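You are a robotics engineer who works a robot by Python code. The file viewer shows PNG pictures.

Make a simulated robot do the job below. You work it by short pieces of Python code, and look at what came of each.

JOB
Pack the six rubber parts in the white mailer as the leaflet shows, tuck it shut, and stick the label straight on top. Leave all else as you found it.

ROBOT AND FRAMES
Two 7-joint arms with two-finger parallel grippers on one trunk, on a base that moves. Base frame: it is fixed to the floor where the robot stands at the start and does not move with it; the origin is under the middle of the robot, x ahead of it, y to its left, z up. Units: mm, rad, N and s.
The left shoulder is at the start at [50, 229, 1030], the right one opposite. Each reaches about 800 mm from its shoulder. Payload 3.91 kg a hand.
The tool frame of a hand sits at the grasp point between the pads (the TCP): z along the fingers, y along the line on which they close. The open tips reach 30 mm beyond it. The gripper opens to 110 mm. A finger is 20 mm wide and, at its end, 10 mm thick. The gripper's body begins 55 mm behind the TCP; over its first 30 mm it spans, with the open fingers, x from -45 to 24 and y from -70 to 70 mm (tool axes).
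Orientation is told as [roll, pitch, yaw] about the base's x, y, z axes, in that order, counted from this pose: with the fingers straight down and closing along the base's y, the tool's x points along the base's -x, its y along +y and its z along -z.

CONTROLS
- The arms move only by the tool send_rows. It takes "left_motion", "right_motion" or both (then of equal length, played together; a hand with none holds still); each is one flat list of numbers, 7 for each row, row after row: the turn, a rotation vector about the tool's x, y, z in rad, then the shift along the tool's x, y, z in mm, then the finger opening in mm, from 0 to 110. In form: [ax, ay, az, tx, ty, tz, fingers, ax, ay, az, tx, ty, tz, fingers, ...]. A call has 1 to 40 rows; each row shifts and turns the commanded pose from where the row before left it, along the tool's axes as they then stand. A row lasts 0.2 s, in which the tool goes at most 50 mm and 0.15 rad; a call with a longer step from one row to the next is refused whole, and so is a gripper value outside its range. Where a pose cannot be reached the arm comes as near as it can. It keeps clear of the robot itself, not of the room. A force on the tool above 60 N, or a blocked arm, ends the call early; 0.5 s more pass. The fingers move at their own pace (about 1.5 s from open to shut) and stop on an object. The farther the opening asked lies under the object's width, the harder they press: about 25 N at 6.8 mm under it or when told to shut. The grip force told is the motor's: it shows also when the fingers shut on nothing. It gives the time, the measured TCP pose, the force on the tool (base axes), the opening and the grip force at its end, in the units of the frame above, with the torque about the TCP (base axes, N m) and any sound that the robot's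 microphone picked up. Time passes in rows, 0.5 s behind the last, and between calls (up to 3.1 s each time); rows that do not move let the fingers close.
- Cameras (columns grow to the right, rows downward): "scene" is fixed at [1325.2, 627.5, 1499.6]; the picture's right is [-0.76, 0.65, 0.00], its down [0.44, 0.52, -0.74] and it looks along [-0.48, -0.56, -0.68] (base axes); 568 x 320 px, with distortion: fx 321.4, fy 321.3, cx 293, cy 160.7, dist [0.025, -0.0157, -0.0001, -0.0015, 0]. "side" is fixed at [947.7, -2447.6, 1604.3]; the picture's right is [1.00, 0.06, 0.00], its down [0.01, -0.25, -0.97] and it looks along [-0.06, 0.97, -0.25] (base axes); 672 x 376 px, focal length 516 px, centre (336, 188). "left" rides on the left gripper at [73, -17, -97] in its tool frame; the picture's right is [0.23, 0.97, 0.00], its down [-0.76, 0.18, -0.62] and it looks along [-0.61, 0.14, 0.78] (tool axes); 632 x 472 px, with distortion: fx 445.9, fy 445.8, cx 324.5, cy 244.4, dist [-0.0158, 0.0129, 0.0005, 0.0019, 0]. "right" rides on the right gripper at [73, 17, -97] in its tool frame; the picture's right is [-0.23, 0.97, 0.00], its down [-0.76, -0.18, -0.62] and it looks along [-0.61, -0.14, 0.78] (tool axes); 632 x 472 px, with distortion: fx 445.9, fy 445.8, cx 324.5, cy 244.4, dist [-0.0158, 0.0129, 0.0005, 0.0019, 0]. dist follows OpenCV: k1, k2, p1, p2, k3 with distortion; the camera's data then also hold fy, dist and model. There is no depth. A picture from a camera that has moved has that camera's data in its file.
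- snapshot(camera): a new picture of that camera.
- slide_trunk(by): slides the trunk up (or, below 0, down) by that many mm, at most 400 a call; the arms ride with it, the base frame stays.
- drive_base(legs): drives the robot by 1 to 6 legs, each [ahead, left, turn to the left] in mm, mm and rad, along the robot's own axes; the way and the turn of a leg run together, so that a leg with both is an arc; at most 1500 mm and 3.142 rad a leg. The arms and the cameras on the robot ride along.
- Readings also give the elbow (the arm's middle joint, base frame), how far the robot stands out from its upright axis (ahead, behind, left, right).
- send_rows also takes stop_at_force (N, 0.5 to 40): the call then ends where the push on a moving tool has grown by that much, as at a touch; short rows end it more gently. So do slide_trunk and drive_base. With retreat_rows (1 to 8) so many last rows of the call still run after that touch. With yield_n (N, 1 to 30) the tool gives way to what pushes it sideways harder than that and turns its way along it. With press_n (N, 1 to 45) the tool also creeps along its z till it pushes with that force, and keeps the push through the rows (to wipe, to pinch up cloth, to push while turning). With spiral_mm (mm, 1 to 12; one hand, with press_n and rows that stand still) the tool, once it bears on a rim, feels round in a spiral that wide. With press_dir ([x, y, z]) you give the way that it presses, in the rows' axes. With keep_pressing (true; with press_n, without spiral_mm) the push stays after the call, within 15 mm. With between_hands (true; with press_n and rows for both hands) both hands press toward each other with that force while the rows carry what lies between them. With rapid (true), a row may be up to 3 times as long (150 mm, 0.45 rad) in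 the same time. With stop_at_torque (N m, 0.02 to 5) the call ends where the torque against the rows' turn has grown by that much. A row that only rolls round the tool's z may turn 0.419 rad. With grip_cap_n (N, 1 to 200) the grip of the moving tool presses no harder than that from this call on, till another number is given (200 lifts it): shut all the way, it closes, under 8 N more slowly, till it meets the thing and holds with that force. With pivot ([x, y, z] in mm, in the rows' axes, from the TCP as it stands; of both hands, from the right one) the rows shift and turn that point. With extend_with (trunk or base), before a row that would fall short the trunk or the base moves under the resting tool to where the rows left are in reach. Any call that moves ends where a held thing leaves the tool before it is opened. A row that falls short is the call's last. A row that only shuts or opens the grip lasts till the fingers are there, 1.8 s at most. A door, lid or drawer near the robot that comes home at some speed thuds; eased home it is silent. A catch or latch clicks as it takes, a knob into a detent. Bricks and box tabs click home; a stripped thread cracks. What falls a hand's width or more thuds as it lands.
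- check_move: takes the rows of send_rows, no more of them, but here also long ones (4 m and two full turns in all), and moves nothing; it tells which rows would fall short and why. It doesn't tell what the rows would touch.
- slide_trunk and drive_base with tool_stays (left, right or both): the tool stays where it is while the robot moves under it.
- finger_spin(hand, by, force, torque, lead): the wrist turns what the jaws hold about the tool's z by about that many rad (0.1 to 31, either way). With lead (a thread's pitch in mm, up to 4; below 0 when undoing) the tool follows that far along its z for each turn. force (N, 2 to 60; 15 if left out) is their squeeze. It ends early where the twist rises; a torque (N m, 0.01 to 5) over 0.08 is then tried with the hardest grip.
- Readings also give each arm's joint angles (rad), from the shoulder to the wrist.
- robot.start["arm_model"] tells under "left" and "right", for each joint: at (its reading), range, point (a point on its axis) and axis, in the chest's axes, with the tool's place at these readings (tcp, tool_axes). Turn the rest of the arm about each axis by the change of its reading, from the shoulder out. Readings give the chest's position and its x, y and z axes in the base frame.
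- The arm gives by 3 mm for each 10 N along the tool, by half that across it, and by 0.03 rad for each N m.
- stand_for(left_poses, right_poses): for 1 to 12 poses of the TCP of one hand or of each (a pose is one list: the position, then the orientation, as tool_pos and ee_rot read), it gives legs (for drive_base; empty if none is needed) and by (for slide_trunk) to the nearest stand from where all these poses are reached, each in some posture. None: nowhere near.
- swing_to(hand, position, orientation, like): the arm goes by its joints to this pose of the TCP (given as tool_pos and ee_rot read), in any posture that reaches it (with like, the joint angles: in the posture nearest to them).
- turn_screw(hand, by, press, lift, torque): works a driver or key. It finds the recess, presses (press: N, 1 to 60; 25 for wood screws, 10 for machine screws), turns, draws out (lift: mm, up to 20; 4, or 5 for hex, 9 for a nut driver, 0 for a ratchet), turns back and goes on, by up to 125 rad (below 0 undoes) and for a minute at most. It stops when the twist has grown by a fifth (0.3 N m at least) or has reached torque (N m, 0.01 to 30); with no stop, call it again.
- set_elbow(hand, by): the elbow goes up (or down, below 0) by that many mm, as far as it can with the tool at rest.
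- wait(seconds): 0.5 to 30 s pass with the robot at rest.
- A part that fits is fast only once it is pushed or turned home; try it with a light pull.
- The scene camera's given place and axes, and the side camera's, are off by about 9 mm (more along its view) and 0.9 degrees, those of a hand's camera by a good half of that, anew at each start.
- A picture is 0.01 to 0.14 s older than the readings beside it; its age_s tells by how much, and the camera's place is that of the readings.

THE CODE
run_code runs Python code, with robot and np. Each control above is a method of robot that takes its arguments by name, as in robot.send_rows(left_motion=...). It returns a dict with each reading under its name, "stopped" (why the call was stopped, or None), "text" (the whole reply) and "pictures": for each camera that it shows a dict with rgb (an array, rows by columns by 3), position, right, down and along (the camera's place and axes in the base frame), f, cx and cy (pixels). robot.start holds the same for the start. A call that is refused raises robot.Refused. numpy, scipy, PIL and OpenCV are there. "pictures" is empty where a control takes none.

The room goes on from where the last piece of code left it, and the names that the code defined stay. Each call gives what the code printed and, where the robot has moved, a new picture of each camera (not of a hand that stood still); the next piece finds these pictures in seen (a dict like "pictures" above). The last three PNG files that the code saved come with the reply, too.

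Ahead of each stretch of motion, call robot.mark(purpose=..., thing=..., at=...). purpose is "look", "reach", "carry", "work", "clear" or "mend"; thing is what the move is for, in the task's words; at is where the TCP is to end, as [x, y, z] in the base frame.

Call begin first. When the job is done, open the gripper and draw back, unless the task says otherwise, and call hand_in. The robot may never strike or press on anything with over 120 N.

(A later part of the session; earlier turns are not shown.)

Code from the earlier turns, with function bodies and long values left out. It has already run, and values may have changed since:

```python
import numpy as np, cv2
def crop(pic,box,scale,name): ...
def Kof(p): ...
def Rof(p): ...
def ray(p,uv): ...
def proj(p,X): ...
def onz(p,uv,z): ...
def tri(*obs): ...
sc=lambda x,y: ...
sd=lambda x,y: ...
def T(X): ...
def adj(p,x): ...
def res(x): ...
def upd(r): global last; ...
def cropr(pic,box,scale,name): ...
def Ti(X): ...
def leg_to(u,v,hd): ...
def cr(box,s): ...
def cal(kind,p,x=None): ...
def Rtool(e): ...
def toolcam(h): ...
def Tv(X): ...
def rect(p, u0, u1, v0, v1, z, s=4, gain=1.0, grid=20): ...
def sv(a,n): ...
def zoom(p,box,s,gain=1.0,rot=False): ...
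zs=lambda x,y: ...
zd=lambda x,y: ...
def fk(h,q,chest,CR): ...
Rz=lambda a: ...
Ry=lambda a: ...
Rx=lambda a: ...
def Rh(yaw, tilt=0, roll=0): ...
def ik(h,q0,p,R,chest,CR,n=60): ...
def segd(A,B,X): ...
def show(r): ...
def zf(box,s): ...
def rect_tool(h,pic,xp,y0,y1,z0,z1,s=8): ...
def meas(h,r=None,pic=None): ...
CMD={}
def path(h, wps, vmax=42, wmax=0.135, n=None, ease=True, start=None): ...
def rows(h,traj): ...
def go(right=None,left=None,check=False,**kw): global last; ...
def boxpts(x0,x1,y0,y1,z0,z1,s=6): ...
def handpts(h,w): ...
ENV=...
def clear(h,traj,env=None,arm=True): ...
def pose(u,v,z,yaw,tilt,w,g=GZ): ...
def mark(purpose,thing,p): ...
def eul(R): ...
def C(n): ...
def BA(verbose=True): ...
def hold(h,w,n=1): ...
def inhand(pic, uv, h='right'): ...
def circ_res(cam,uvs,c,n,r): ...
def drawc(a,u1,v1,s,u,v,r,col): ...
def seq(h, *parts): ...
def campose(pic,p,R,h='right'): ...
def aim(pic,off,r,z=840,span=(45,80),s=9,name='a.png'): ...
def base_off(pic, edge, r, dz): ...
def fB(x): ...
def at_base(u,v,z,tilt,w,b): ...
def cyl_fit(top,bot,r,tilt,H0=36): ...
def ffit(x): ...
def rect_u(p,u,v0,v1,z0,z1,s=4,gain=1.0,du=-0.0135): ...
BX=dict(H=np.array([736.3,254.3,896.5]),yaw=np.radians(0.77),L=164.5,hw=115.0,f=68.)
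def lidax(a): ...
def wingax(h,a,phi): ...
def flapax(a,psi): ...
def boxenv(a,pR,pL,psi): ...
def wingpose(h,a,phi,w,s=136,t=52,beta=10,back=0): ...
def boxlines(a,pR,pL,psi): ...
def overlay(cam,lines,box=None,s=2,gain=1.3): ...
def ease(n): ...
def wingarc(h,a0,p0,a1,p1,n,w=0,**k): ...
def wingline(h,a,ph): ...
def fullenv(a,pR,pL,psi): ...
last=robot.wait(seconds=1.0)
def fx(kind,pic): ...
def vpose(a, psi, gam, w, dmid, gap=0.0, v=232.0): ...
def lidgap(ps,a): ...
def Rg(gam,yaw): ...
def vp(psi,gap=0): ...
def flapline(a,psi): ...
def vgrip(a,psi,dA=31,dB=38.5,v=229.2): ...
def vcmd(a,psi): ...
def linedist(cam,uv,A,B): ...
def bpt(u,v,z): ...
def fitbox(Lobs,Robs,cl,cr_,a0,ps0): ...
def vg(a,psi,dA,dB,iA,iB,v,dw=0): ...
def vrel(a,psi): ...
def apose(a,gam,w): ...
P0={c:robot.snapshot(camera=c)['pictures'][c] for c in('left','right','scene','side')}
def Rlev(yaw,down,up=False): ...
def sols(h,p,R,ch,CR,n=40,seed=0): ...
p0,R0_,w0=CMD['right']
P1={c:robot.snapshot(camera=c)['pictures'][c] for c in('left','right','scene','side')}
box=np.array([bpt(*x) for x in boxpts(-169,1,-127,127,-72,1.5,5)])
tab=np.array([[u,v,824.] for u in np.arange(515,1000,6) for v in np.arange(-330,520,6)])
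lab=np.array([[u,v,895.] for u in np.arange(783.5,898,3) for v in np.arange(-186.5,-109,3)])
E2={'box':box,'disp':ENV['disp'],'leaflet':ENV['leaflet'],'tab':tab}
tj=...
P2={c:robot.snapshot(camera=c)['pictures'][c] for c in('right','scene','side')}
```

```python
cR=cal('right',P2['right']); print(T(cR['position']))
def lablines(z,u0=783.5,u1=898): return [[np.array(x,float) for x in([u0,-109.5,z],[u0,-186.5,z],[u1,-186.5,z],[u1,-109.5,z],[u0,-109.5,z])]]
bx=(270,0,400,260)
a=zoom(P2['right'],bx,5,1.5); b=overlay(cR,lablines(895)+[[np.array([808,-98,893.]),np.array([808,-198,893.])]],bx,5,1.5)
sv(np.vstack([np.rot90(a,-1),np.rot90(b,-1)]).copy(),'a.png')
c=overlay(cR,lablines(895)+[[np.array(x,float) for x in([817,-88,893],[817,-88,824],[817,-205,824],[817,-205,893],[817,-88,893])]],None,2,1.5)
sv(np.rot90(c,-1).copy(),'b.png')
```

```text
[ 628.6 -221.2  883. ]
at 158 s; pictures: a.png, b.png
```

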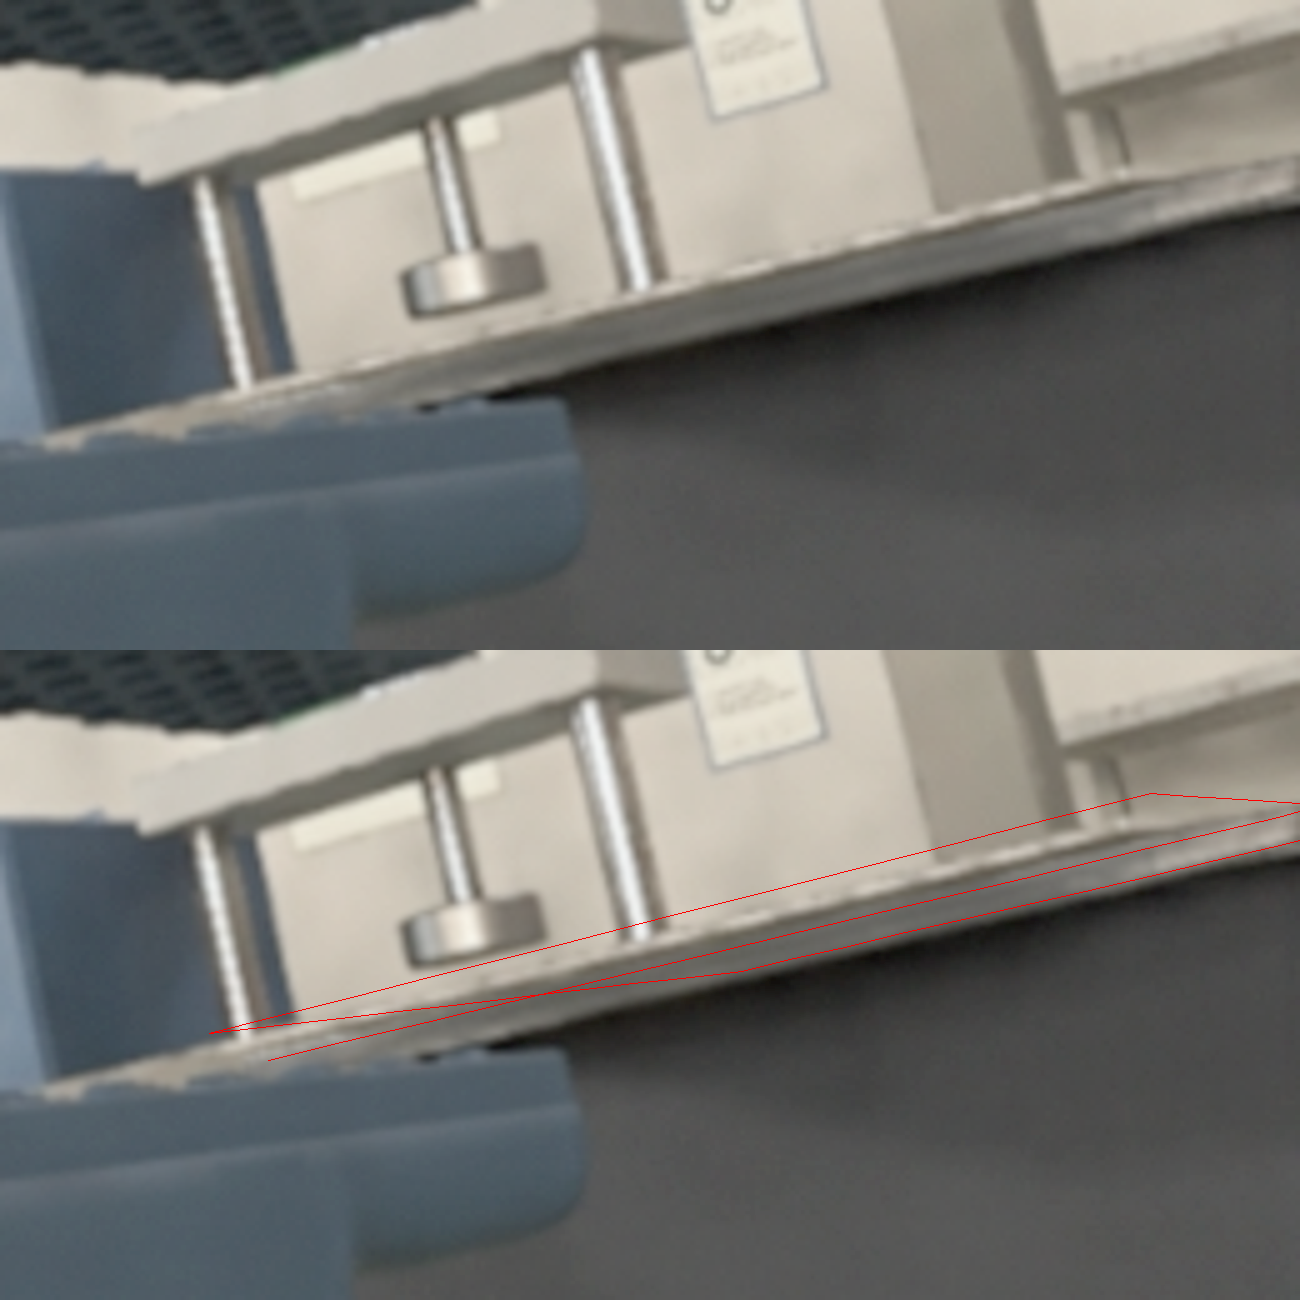

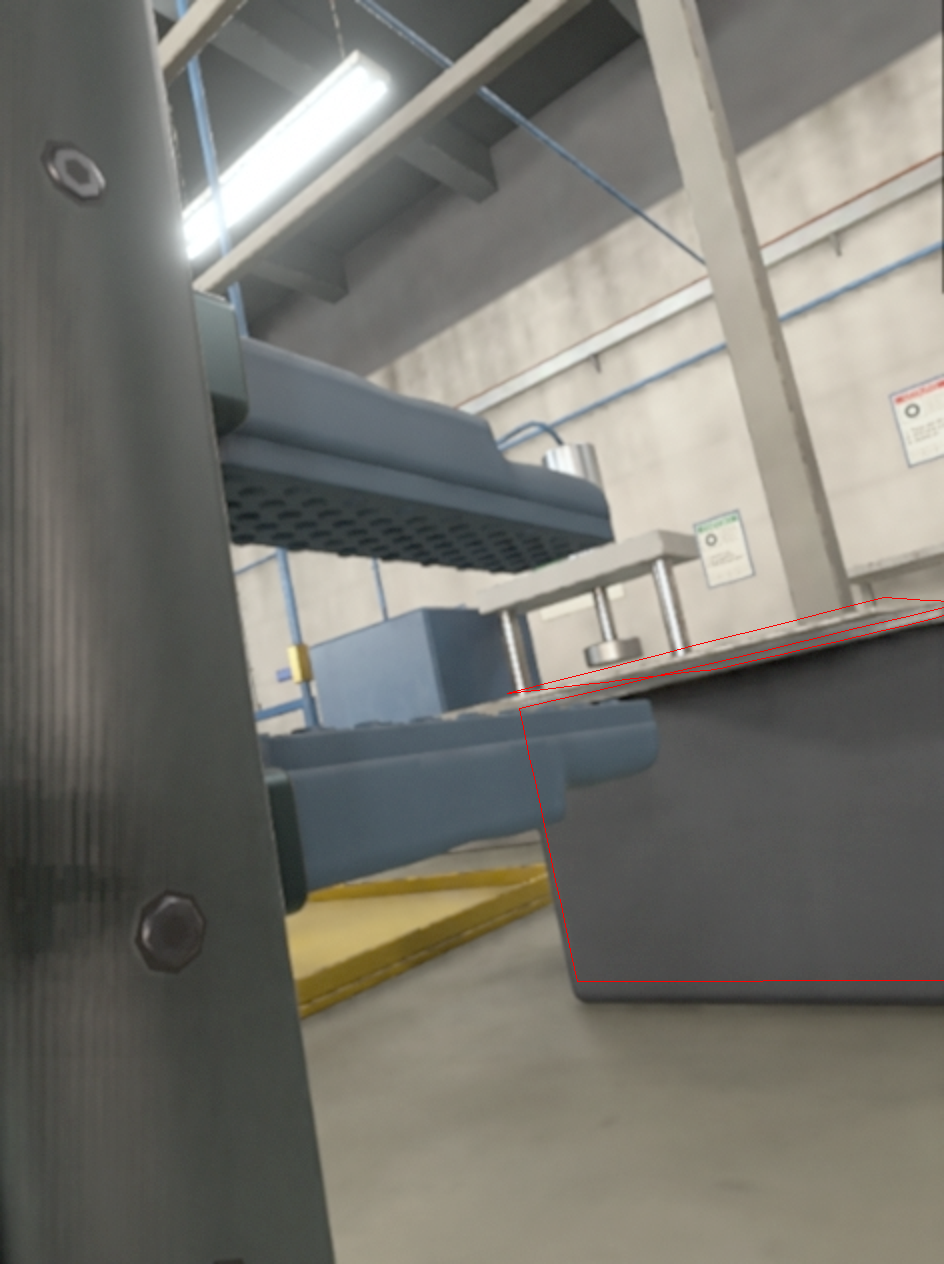

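```python
def unrot(x,y,bx,s):  # picture turned by rot90(-1)
    H=(bx[3]-bx[1])*s
    return (bx[0]+y/s-.5, bx[1]+(H-x)/s-.5)
def un180(x,y,bx,s): return (bx[2]-x/s-.5,bx[3]-y/s-.5)
b3=(20,80,220,240); b1=(90,260,240,380)
c3,c1=C('R3'),C('R1')
for nm,obs in {'NR':[(cR,unrot(1132,174,bx,5)),(c3,un180(860,623,b3,5))],
               'NL':[(c3,un180(510,715,b3,5)),(c1,un180(297,528,b1,6))],
               'NL2':[(c3,un180(510,715,b3,5)),(cR,unrot(205,402,bx,5))],
               'barL':[(c3,un180(395,612,b3,5)),(c1,un180(237,450,b1,6))],
               'botL':[(cR,unrot(578,1004,(0,0,632,472),2)),(c3,un180(238,712,b3,5)),(c1,un180(138,633,b1,6))]}.items():
    X,e=tri(*obs); print(nm,T(X),e)
for z in(893,894,895):
    print(z,[T(onz(c3,un180(x,y,b3,5),z)).round(1).tolist() for x,y in((510,715),(860,623),(395,612),(833,505),(248,218),(556,155),(297,307),(612,238))])
print(T(onz(cR,unrot(578,1004,(0,0,632,472),2),824)),T(onz(cR,unrot(940,1004,(0,0,632,472),2),824)),T(onz(cR,unrot(578,1004,(0,0,632,472),2),822)))
sv(rect(c3,770,940,-220,-70,894,6,1.2,10),'a.png')
```

```text
NR [ 784.3 -185.4  893.9] [0.7, 0.7]
NL [ 783.2 -109.6  892.7] [0.3, 0.3]
NL2 [ 782.9 -109.2  893.6] [0.2, 0.2]
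barL [807.2 -97.5 892.3] [0.5, 0.5]
botL [816.1 -88.7 819.7] [1.2, 1.2, 0.3]
893 [[783.2, -109.7, 893.0], [784.7, -186.9, 893.0], [807.2, -97.7, 893.0], [808.4, -196.6, 893.0], [899.4, -108.8, 893.0], [899.8, -185.4, 893.0], [875.8, -109.4, 893.0], [876.7, -186.2, 893.0]]
894 [[783.0, -109.2, 894.0], [784.4, -186.2, 894.0], [806.9, -97.2, 894.0], [808.1, -195.9, 894.0], [898.9, -108.3, 894.0], [899.2, -184.7, 894.0], [875.3, -108.9, 894.0], [876.2, -185.5, 894.0]]
895 [[782.7, -108.6, 895.0], [784.2, -185.5, 895.0], [806.6, -96.7, 895.0], [807.7, -195.1, 895.0], [898.4, -107.7, 895.0], [898.7, -184.0, 895.0], [874.8, -108.3, 895.0], [875.7, -184.7, 895.0]]
[800.9 -98.3 824. ] [ 804.  -173.6  824. ] [806.8 -94.1 822. ]
at 158 s; pictures: a.png
```

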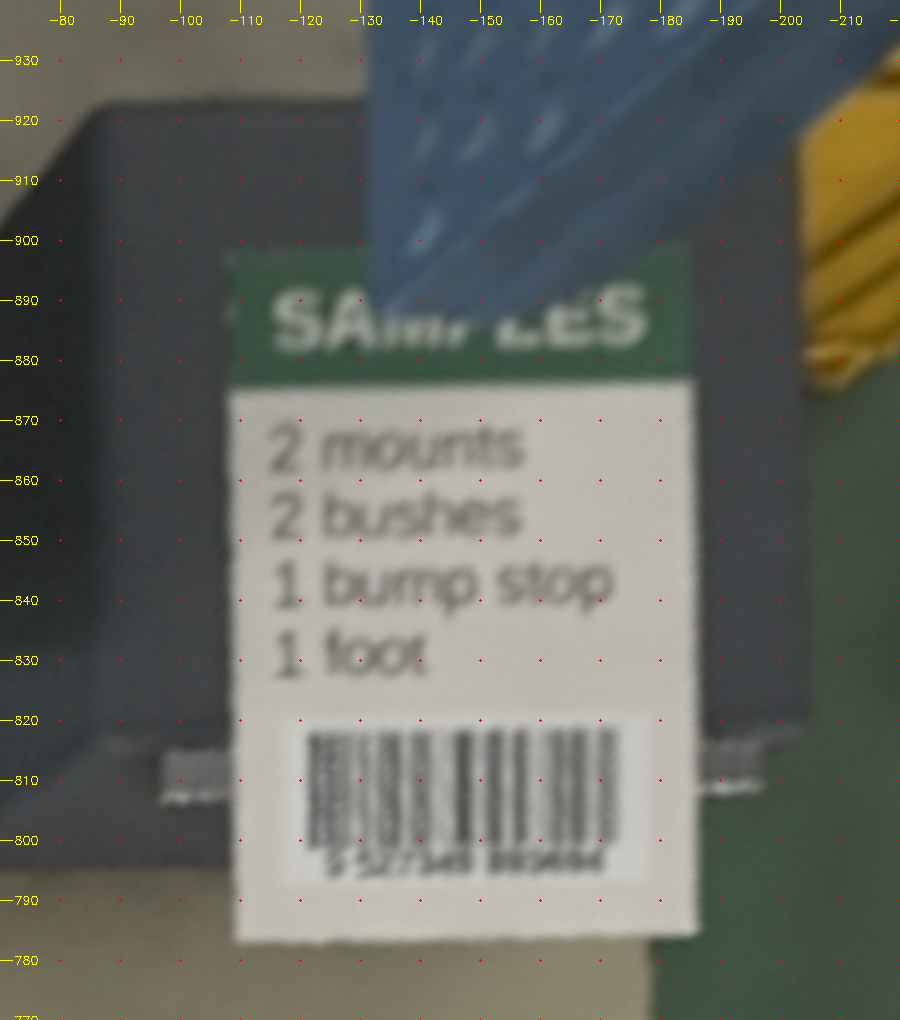

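```python
tj=path('right',[(np.array([745,-147,896.5]),Rlev(0.7,0.3),19),(np.array([770.5,-147,895.]),Rlev(0.7,0),14)],vmax=16)
mark('reach','label',tj[-1][0])
r=go(right=tj)
P3={c:robot.snapshot(camera=c)['pictures'][c] for c in('right','scene','side')}
cR=cal('right',P3['right']); bx=(240,0,420,300)
a=zoom(P3['right'],bx,4,1.6); b=overlay(cR,lablines(893.5)+[[np.array([807.5,-98,892.]),np.array([808.4,-197,892.])]],bx,4,1.6)
sv(np.vstack([np.rot90(a,-1),np.rot90(b,-1)]).copy(),'a.png'); sv(zoom(P3['scene'],(195,45,295,105),10,1.2),'c.png')
```

```text
right 6 rows; error [ 1.9 -1.2 -1.9] mrad [ 2.  -3.2 -1. ]
t 159.9 stopped: None
left pos [ 574.5  446.2 1015.1] z [0.179, -0.329, -0.927] y [0.882, 0.471, 0.003] F [-0.2  0.   0.1] w 4.8 gf 0.1 elbow [ 381.8  746.3 1284.1] q [1.794, 1.229, -2.096, 2.281, 1.436, -0.901, -0.047]
right pos [ 772.4 -148.2  893.1] z [1.0, 0.011, 0.003] y [0.003, 0.002, -1.0] F [0.7 0.5 1.1] w 13.5 gf 0.0 elbow [ 440.  -230.7 1145.3] q [1.023, 0.897, -2.094, 1.307, -1.072, -1.112, 1.211]
base [214.6 231.3] -0.364 chest [ 215.3  229.9 1263. ]
  > right joints allow a turn about the tool's z of: [1.745, -4.363]
at 160 s; pictures: scene, right, side, a.png, c.png
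```

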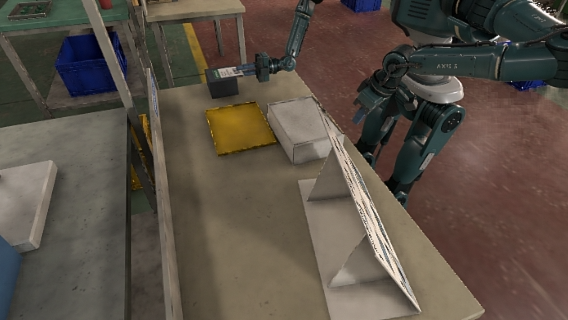

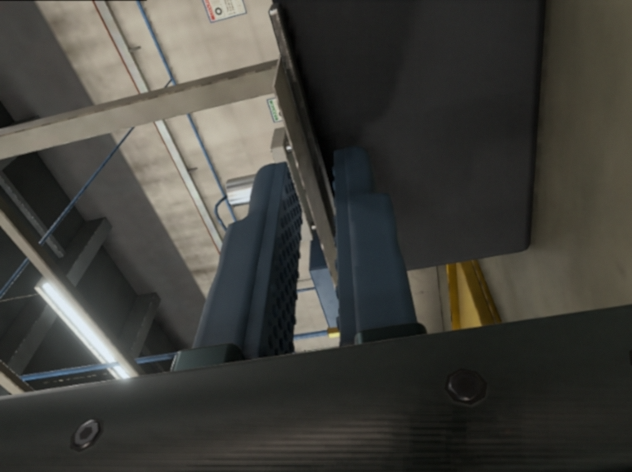

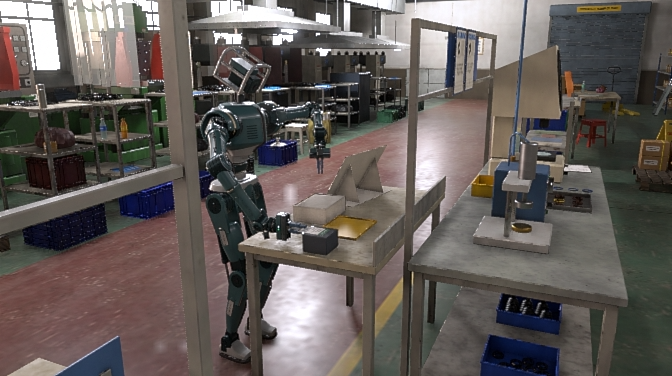

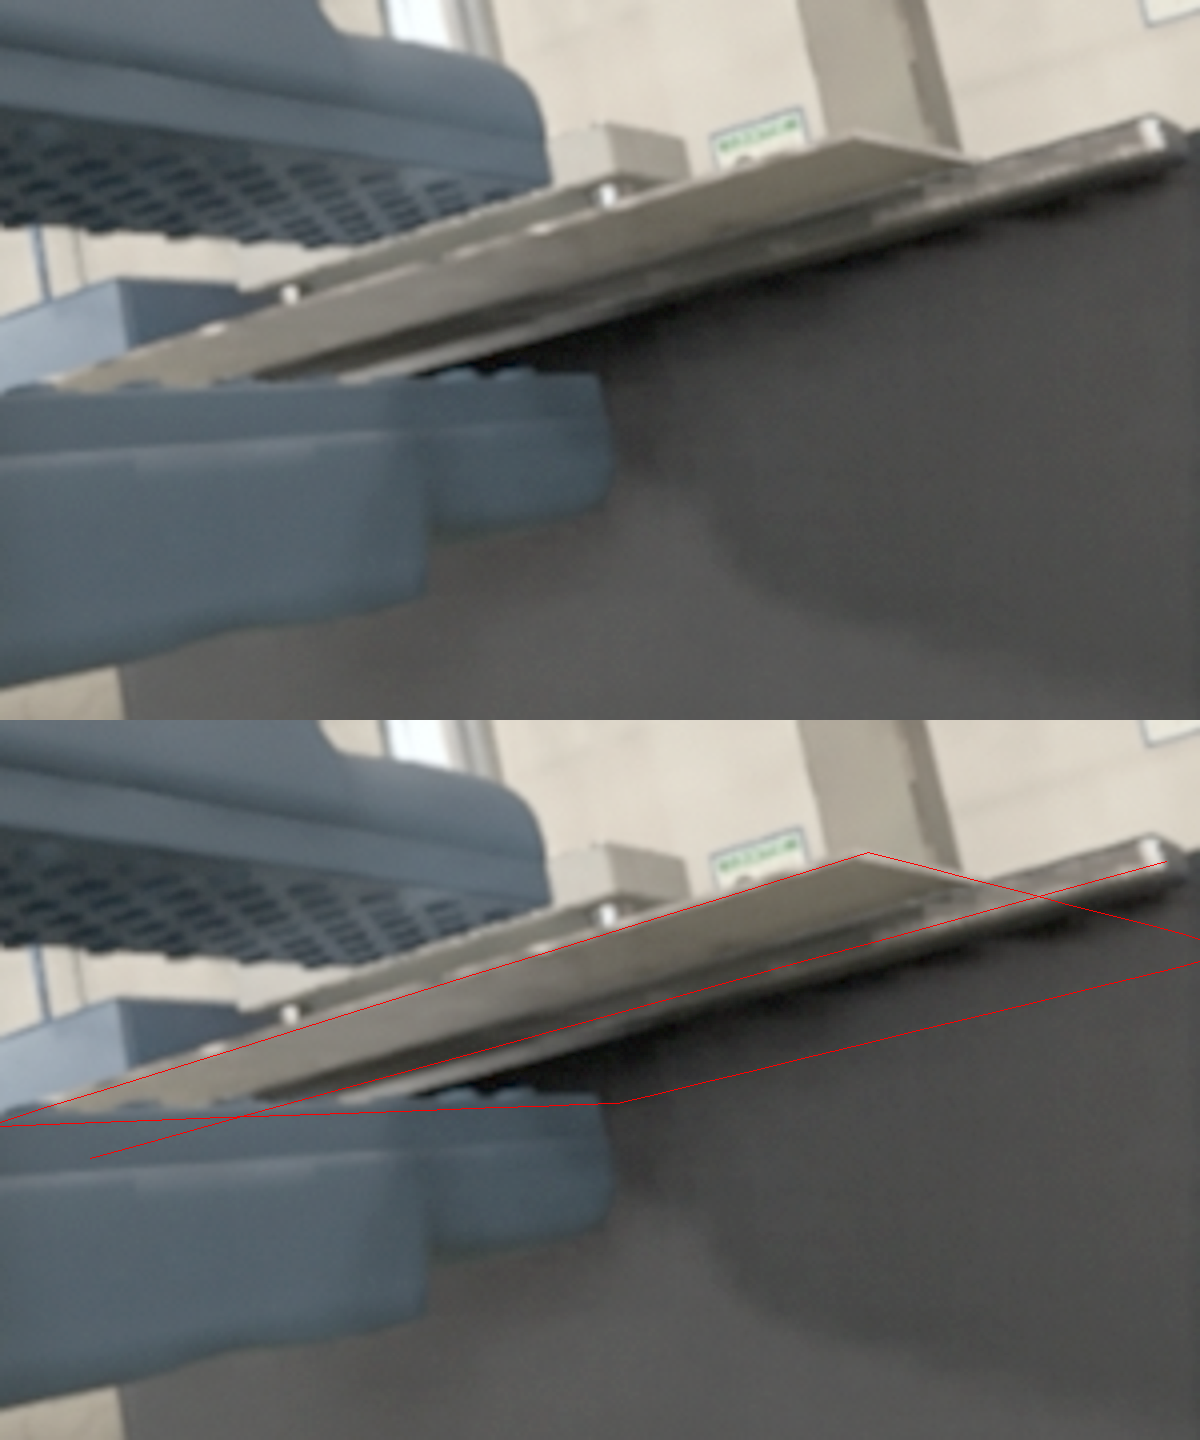

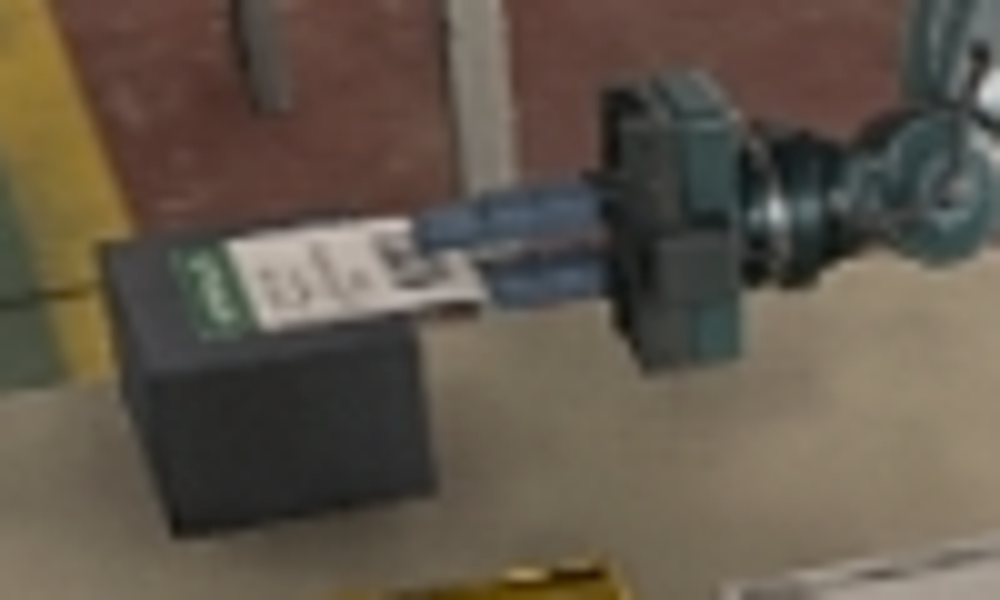

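```python
mark('work','label',[750,-147,903])
r=go(right=hold('right',0,1))
Gp,GR=meas('right',r); print('grip pose',Gp,eul(GR))
P4={c:robot.snapshot(camera=c)['pictures'][c] for c in('right',)}
p0,R0_,_=CMD['right']
tj=path('right',[(p0+[-8,0,2],R0_,0),(p0+[-22,0,9],R0_,0)],vmax=5,ease=False)
r=go(right=tj,stop_at_force=8)
P5={c:robot.snapshot(camera=c)['pictures'][c] for c in('right','scene','side')}
bx=(200,0,440,320)
sv(np.vstack([np.rot90(zoom(P4['right'],bx,3,1.6),-1),np.rot90(zoom(P5['right'],bx,3,1.6),-1)]).copy(),'a.png'); sv(zoom(P5['scene'],(195,45,295,105),10,1.2),'c.png');  sv(zoom(P5['side'],(250,205,350,265),10,1.2),'b.png')
```

```text
right 1 rows; error [ 2.3 -0.6  0.5] mrad [ 2.1 -8.2 -0. ]
t 160.5 stopped: None
left pos [ 574.2  446.4 1015. ] z [0.179, -0.329, -0.927] y [0.882, 0.471, 0.003] F [-0.3 -0.6 -0.7] w 4.8 gf 0.2 elbow [ 381.8  746.3 1284.1] q [1.794, 1.229, -2.096, 2.279, 1.436, -0.901, -0.047]
right pos [ 772.8 -147.6  895.5] z [1.0, 0.012, 0.008] y [0.008, 0.002, -1.0] F [-0.1 -0.3  1.9] w 0.1 gf 24.8 elbow [ 440.  -230.7 1145.3] q [1.023, 0.899, -2.094, 1.307, -1.072, -1.114, 1.211]
base [214.6 231.3] -0.364 chest [ 215.1  230.  1263. ]
  > left_mean force: [-0.37, 0.1, 0.3]
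  > right_mean force: [0.09, 0.14, 0.73]
  > right joints allow a turn about the tool's z of: [1.745, -4.363]
grip pose [ 772.8 -147.6  895.5] [-1.5789999999999997, -0.0020000000000000018, 1.213]
right 5 rows; error [22.6 -1.3 -8.4] mrad [ 2.1 -8.2 -0. ]
t 161.5 stopped: stopped in row 3 (right hand): the force on the tool changed by as much as was asked; the commanded pose now lies on the row's line, as far along as the tool got
left pos [ 574.3  446.3 1015.1] z [0.179, -0.329, -0.927] y [0.882, 0.471, 0.003] F [-0.5  0.   1.1] w 4.8 gf 0.0 elbow [ 381.8  746.3 1284.1] q [1.794, 1.229, -2.096, 2.279, 1.436, -0.901, -0.047]
right pos [ 771.1 -148.3  895.6] z [1.0, 0.012, 0.008] y [0.008, 0.002, -1.0] F [-0.1 -0.5  0.9] w 0.0 gf 24.6 elbow [ 440.  -232.4 1147.5] q [1.018, 0.902, -2.087, 1.312, -1.077, -1.114, 1.208]
base [214.6 231.3] -0.364 chest [ 215.1  229.9 1263. ]
  > right joints allow a turn about the tool's z of: [1.745, -4.363]
  > stopped in row 3 (right hand): the force on the tool changed by as much as was asked; the commanded pose now lies on the row's line, as far along as the tool got
at 162 s; pictures: scene, right, side, a.png, c.png, b.png
```

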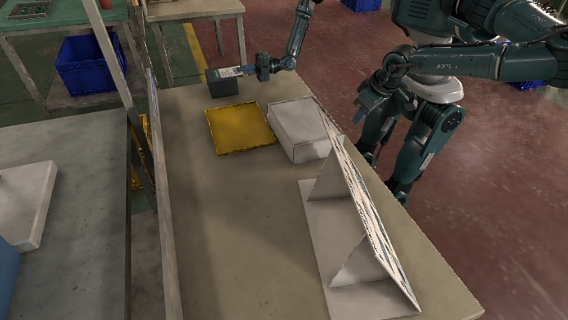

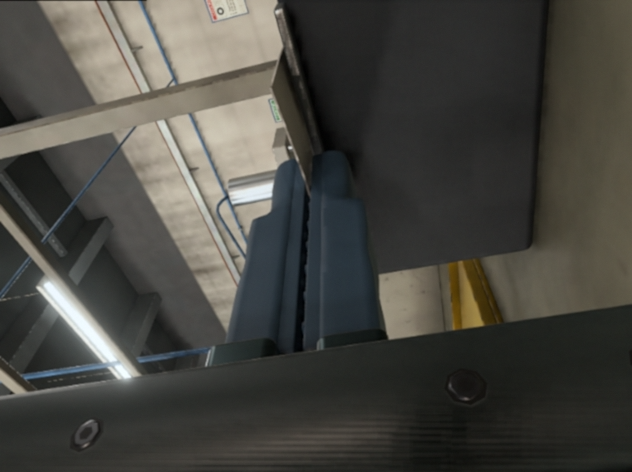

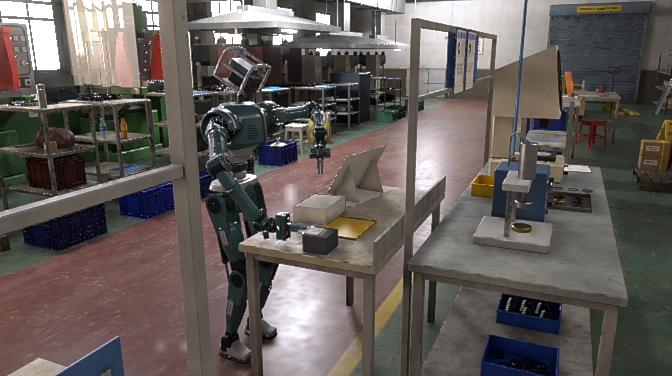

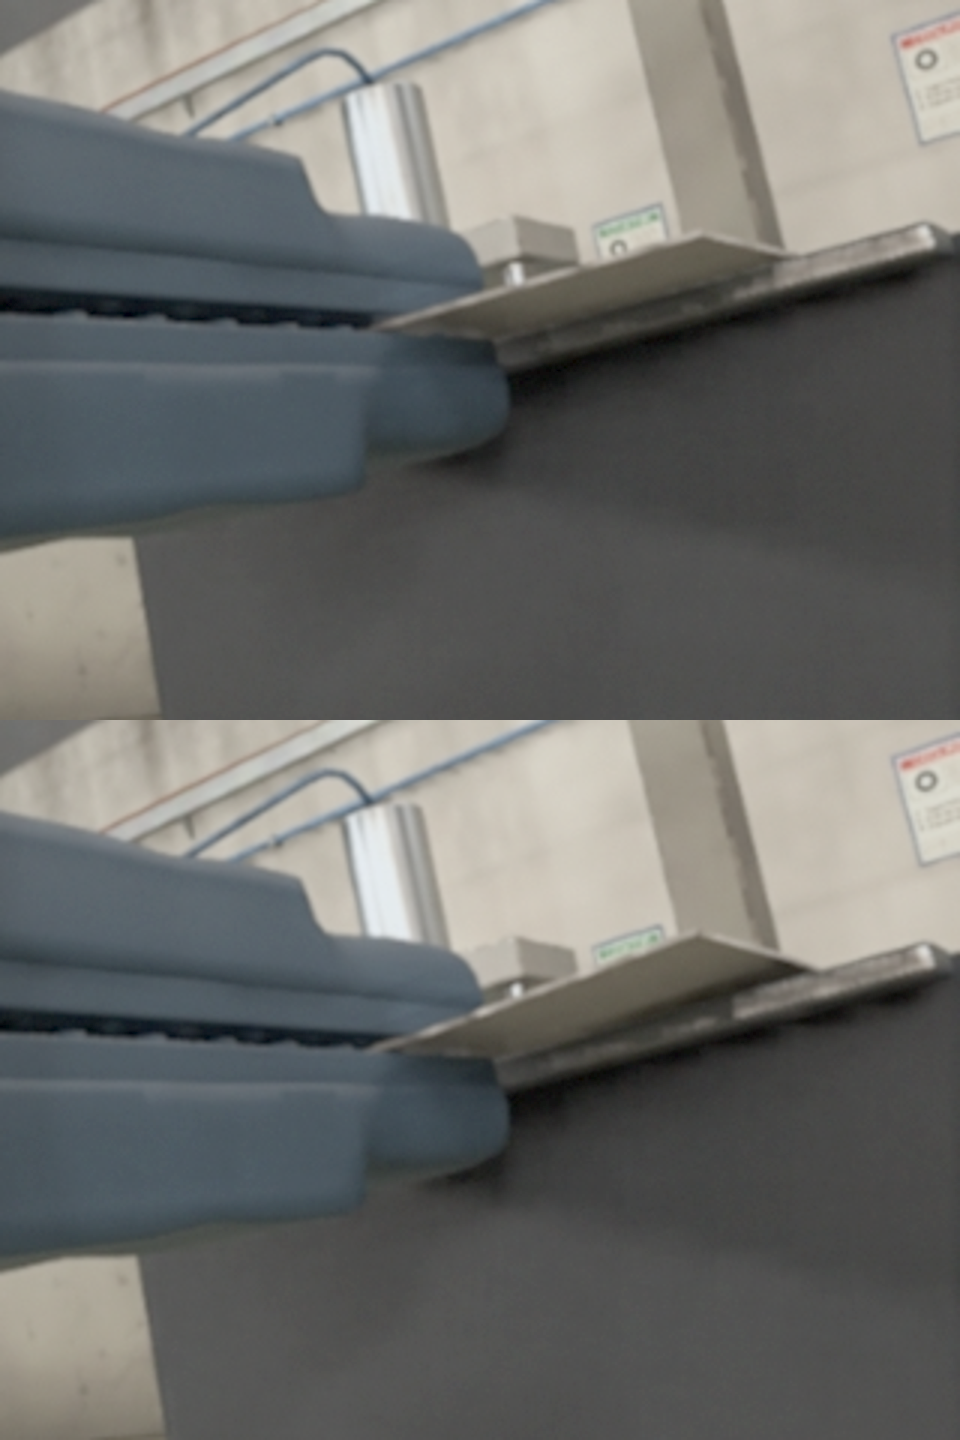

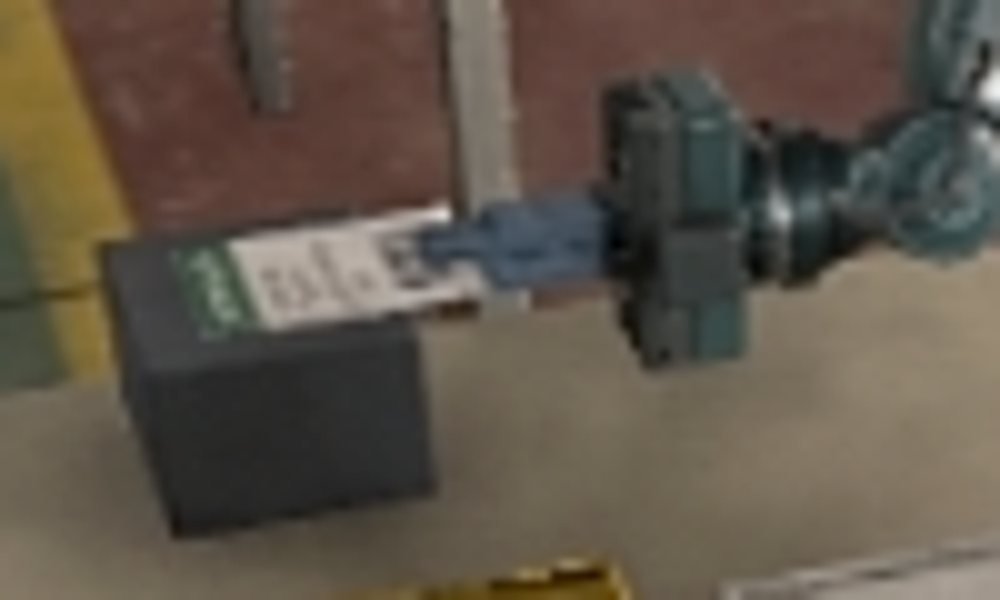

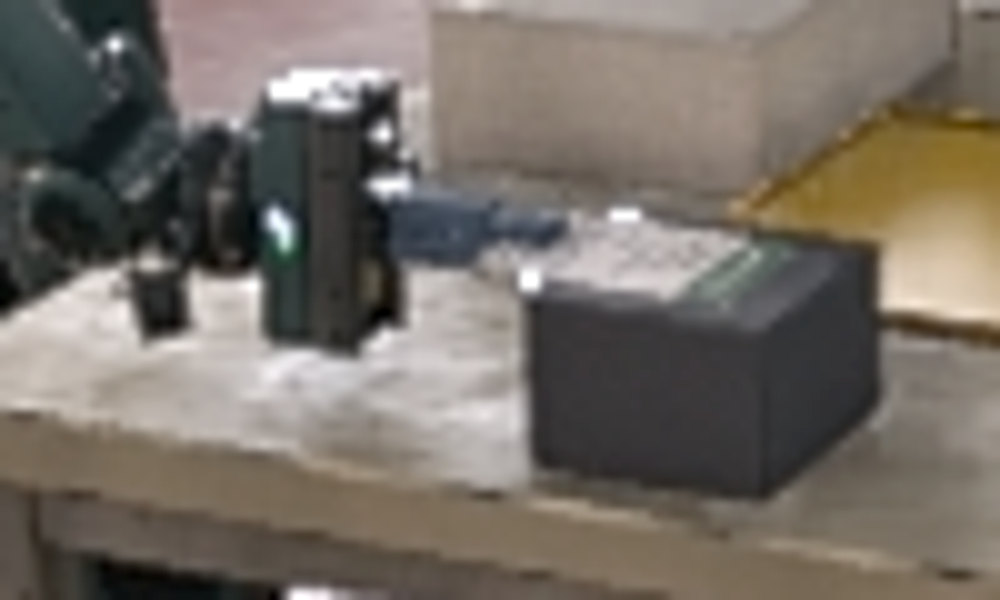

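```python
P5b={c:robot.snapshot(camera=c)['pictures'][c] for c in('right','scene')}
bx=(260,0,335,215)
sv(np.vstack([np.rot90(zoom(P['right'],bx,6,1.7),-1) for P in(P3,P4,P5b)]).copy(),'a.png')
sv(np.vstack([zoom(P['scene'],(205,58,260,85),20,1.1) for P in(P2,P5b)]),'b.png')
print(last['text'])
```

```text
time_s: 161.5
left_tool_pos: [696.8, 208.4, 1015.1]
left_ee_rot: [0.003, -0.384, -1.452]
left_contact_force: [-0.5, 0.2, 1.1]
left_wrist_torque: [0.03, 0.02, 0.01]
left_gripper_width: 4.8
left_gripper_force: 0.0
left_joint angles: [1.794, 1.229, -2.096, 2.279, 1.436, -0.901, -0.047]
left_elbow: [625.8, 557.7, 1284.1]
right_tool_pos: [665.3, -417.1, 895.6]
right_ee_rot: [-1.579, -0.002, 1.213]
right_contact_force: [-0.3, -0.4, 0.9]
right_wrist_torque: [-0.03, -0.04, -0.03]
right_gripper_width: 0.0
right_gripper_force: 24.6
right_joint angles: [1.018, 0.902, -2.087, 1.312, -1.077, -1.114, 1.208]
right_elbow: [326.2, -375.8, 1147.5]
right joints allow a turn about the tool's z of: [1.745, -4.363]
trunk travel left (down, up): [-483.0, 20.0]
robot x, y, heading: [283.7, 138.0, -0.364]
stands out: [582.0, 295.0, 582.0, 530.0]
chest position: [283.7, 136.6, 1263.0]
chest axes: [[0.936, -0.3519, 0.0003], [0.3519, 0.936, -0.0001], [-0.0002, 0.0002, 1.0]]
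stopped in row 3 (right hand): the force on the tool changed by as much as was asked; the commanded pose now lies on the row's line, as far along as the tool got
at 162 s; pictures: a.png, b.png
```

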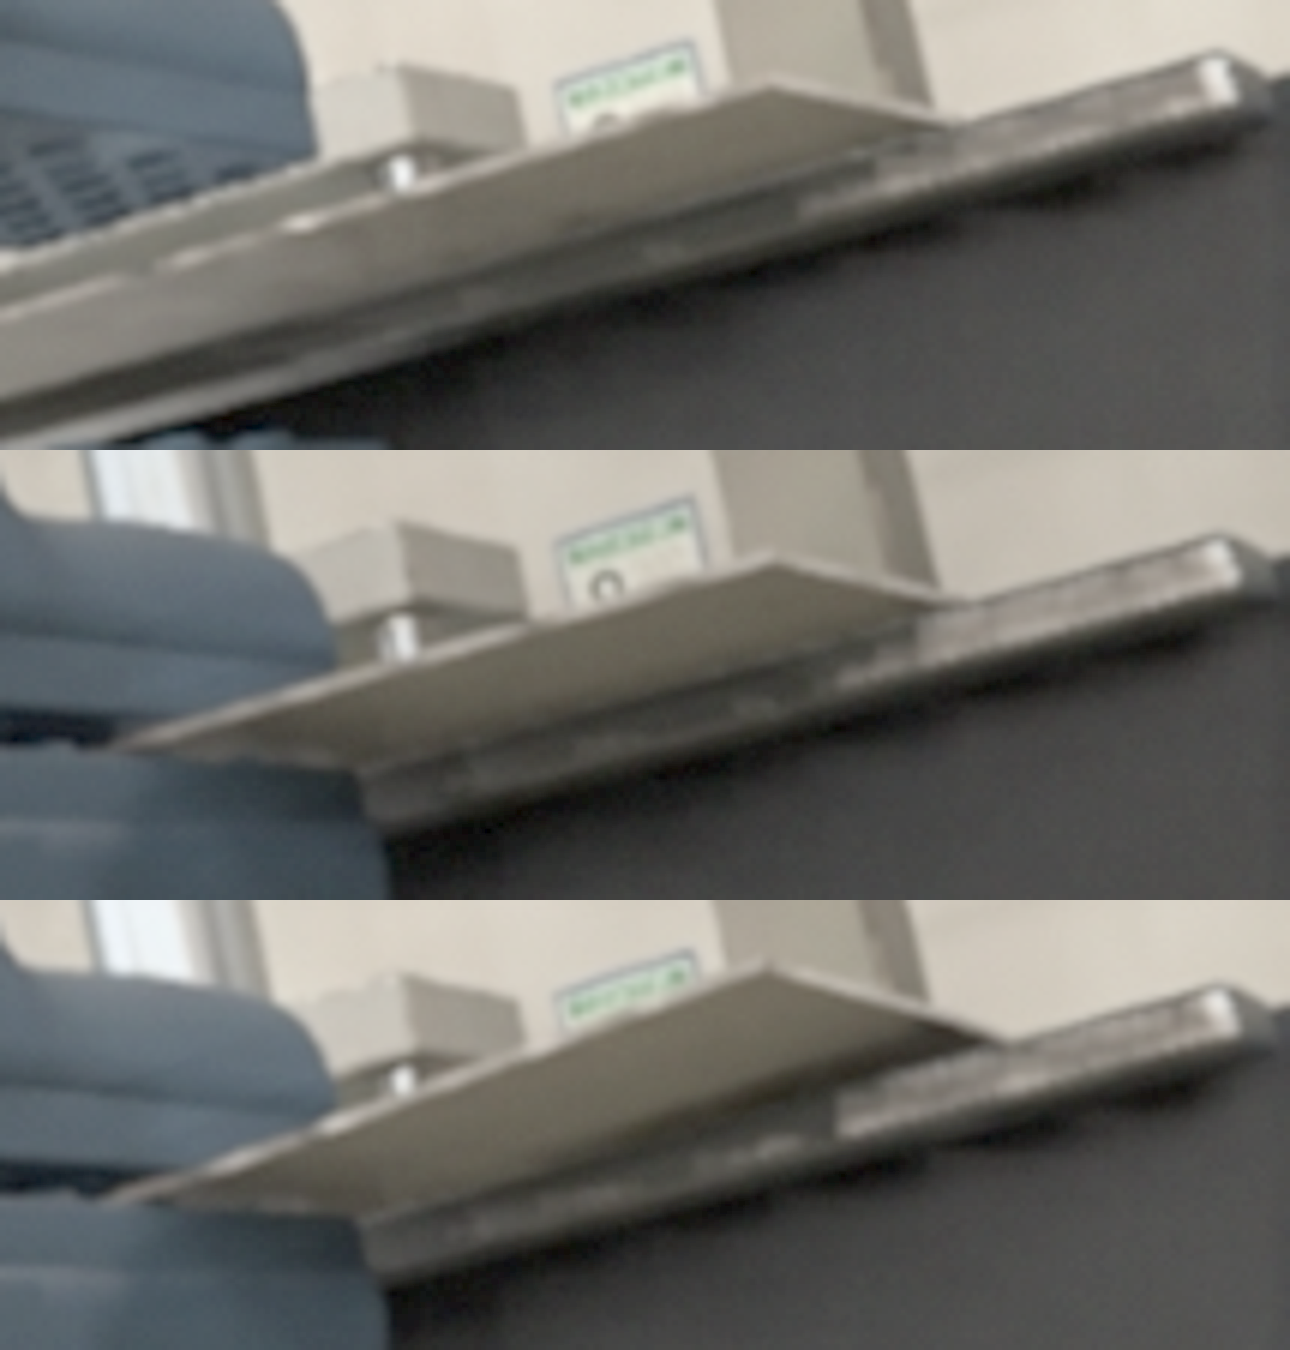

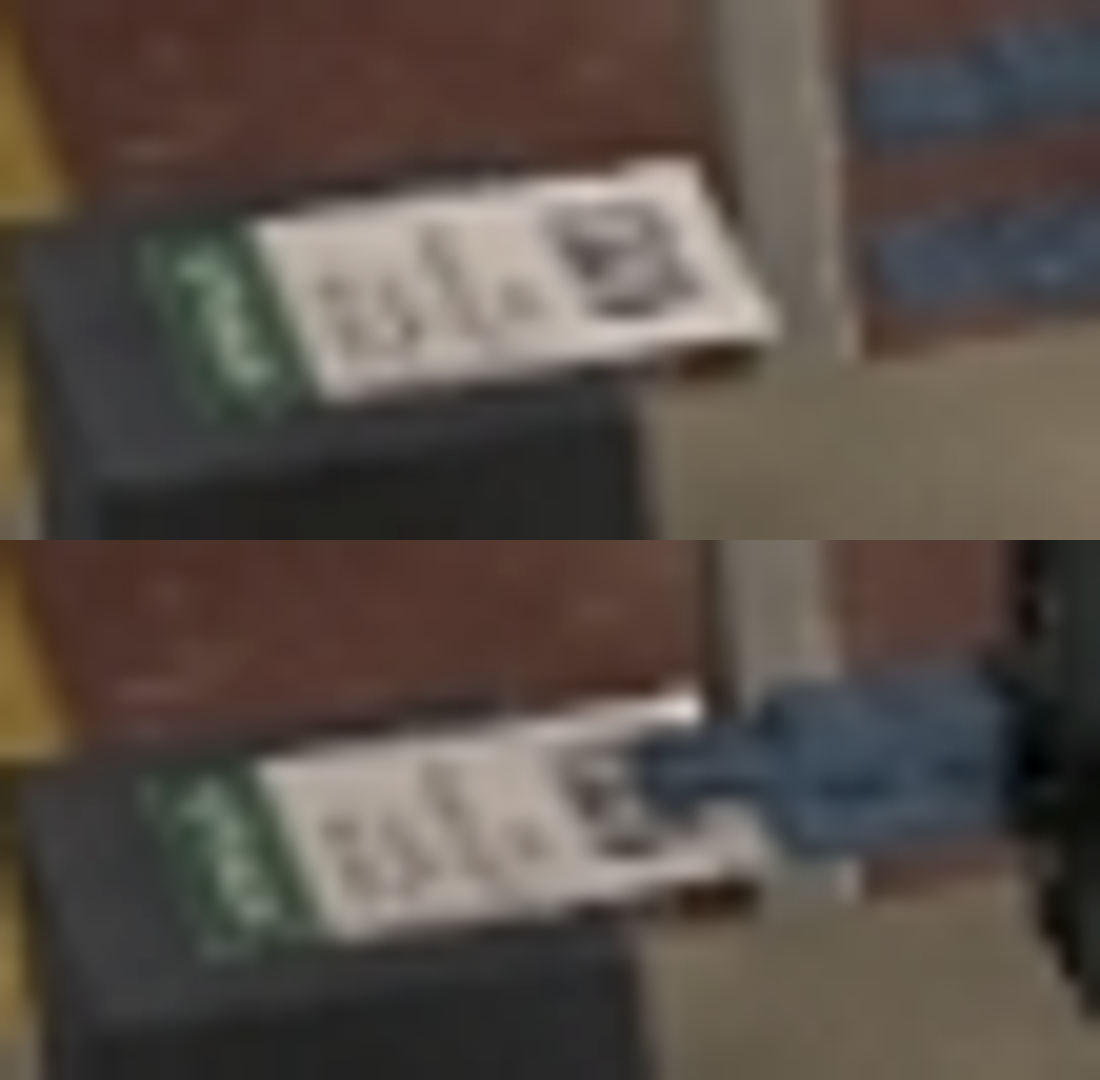

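```python
def shift(a,b,box):
    A=cv2.cvtColor(a['rgb'],cv2.COLOR_RGB2GRAY).astype(np.float32); B=cv2.cvtColor(b['rgb'],cv2.COLOR_RGB2GRAY).astype(np.float32)
    t=A[box[1]:box[3],box[0]:box[2]]; Wm=np.array([[1,0,box[0]],[0,1,box[1]]],np.float32)
    cc,Wm=cv2.findTransformECC(t,B,Wm,cv2.MOTION_TRANSLATION,(3,200,1e-6),None,1); return round(cc,3),np.round(Wm[:,2]-box[:2],2).tolist()
for nm,P in(('P2',P2),('P5',P5),('P5b',P5b)):
    print(nm,'label',shift(P3['scene'],P['scene'],(213,68,229,79)),'disp',shift(P3['scene'],P['scene'],(203,84,243,102)),'tray',shift(P3['scene'],P['scene'],(203,102,243,130)))
cS=C('S'); print(proj(cS,Ti([876,-148,894]))-proj(cS,Ti([877,-148,894])))
print('side',shift(P3['side'],P5['side'],(312,229,333,237)))
print(CMD['right'][0])
```

```text
P2 label (0.997, [-0.02, -0.01]) disp (0.992, [0.03, -0.22]) tray (0.913, [0.04, 0.15])
P5 label (0.991, [0.33, -0.02]) disp (0.995, [-0.06, 0.04]) tray (0.907, [0.25, -0.1])
P5b label (0.991, [0.32, -0.01]) disp (0.995, [-0.08, 0.04]) tray (0.906, [0.29, -0.09])
[[ 0.2 -0. ]]
side (0.992, [-0.24, 0.09])
[ 771.1 -148.3  895.6]
at 162 s; pictures: none, as the robot has not moved
```

```python
p0,R0_,_=CMD['right']
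tj=path('right',[(p0+[-4,0,12],Rlev(0.7,0),0),(p0+[-20,2,40],Rlev(0.7,0),0)],vmax=5,ease=False)
mark('carry','label',[597,255,914])
r=go(right=tj,stop_at_force=6)
P6={c:robot.snapshot(camera=c)['pictures'][c] for c in('right','scene','side')}
sv(np.rot90(zoom(P6['right'],(120,0,560,340),3,1.5),-1).copy(),'a.png'); sv(zoom(P6['scene'],(195,40,295,105),10,1.2),'c.png');  sv(zoom(P6['side'],(250,200,350,265),10,1.2),'b.png')
```

```text
right 10 rows; error [ 0.2 -0.9 -1.3] mrad [ 3.   2.8 -2. ]
t 163.9 stopped: None
left pos [ 574.4  446.2 1015. ] z [0.179, -0.329, -0.927] y [0.882, 0.471, 0.003] F [ 0.3 -0.7 -0.2] w 4.8 gf 0.1 elbow [ 381.8  746.3 1284.1] q [1.794, 1.229, -2.096, 2.279, 1.436, -0.901, -0.047]
right pos [ 751.3 -147.2  934.3] z [1.0, 0.01, -0.003] y [-0.003, 0.003, -1.0] F [-0.2 -0.9  0.3] w 0.0 gf 25.4 elbow [ 417.9 -254.6 1169.6] q [1.084, 1.044, -2.073, 1.541, -1.065, -1.093, 1.089]
base [214.6 231.3] -0.364 chest [ 215.3  229.9 1263. ]
  > right joints allow a turn about the tool's z of: [1.92, -4.189]
at 164 s; pictures: scene, right, side, a.png, c.png, b.png
```

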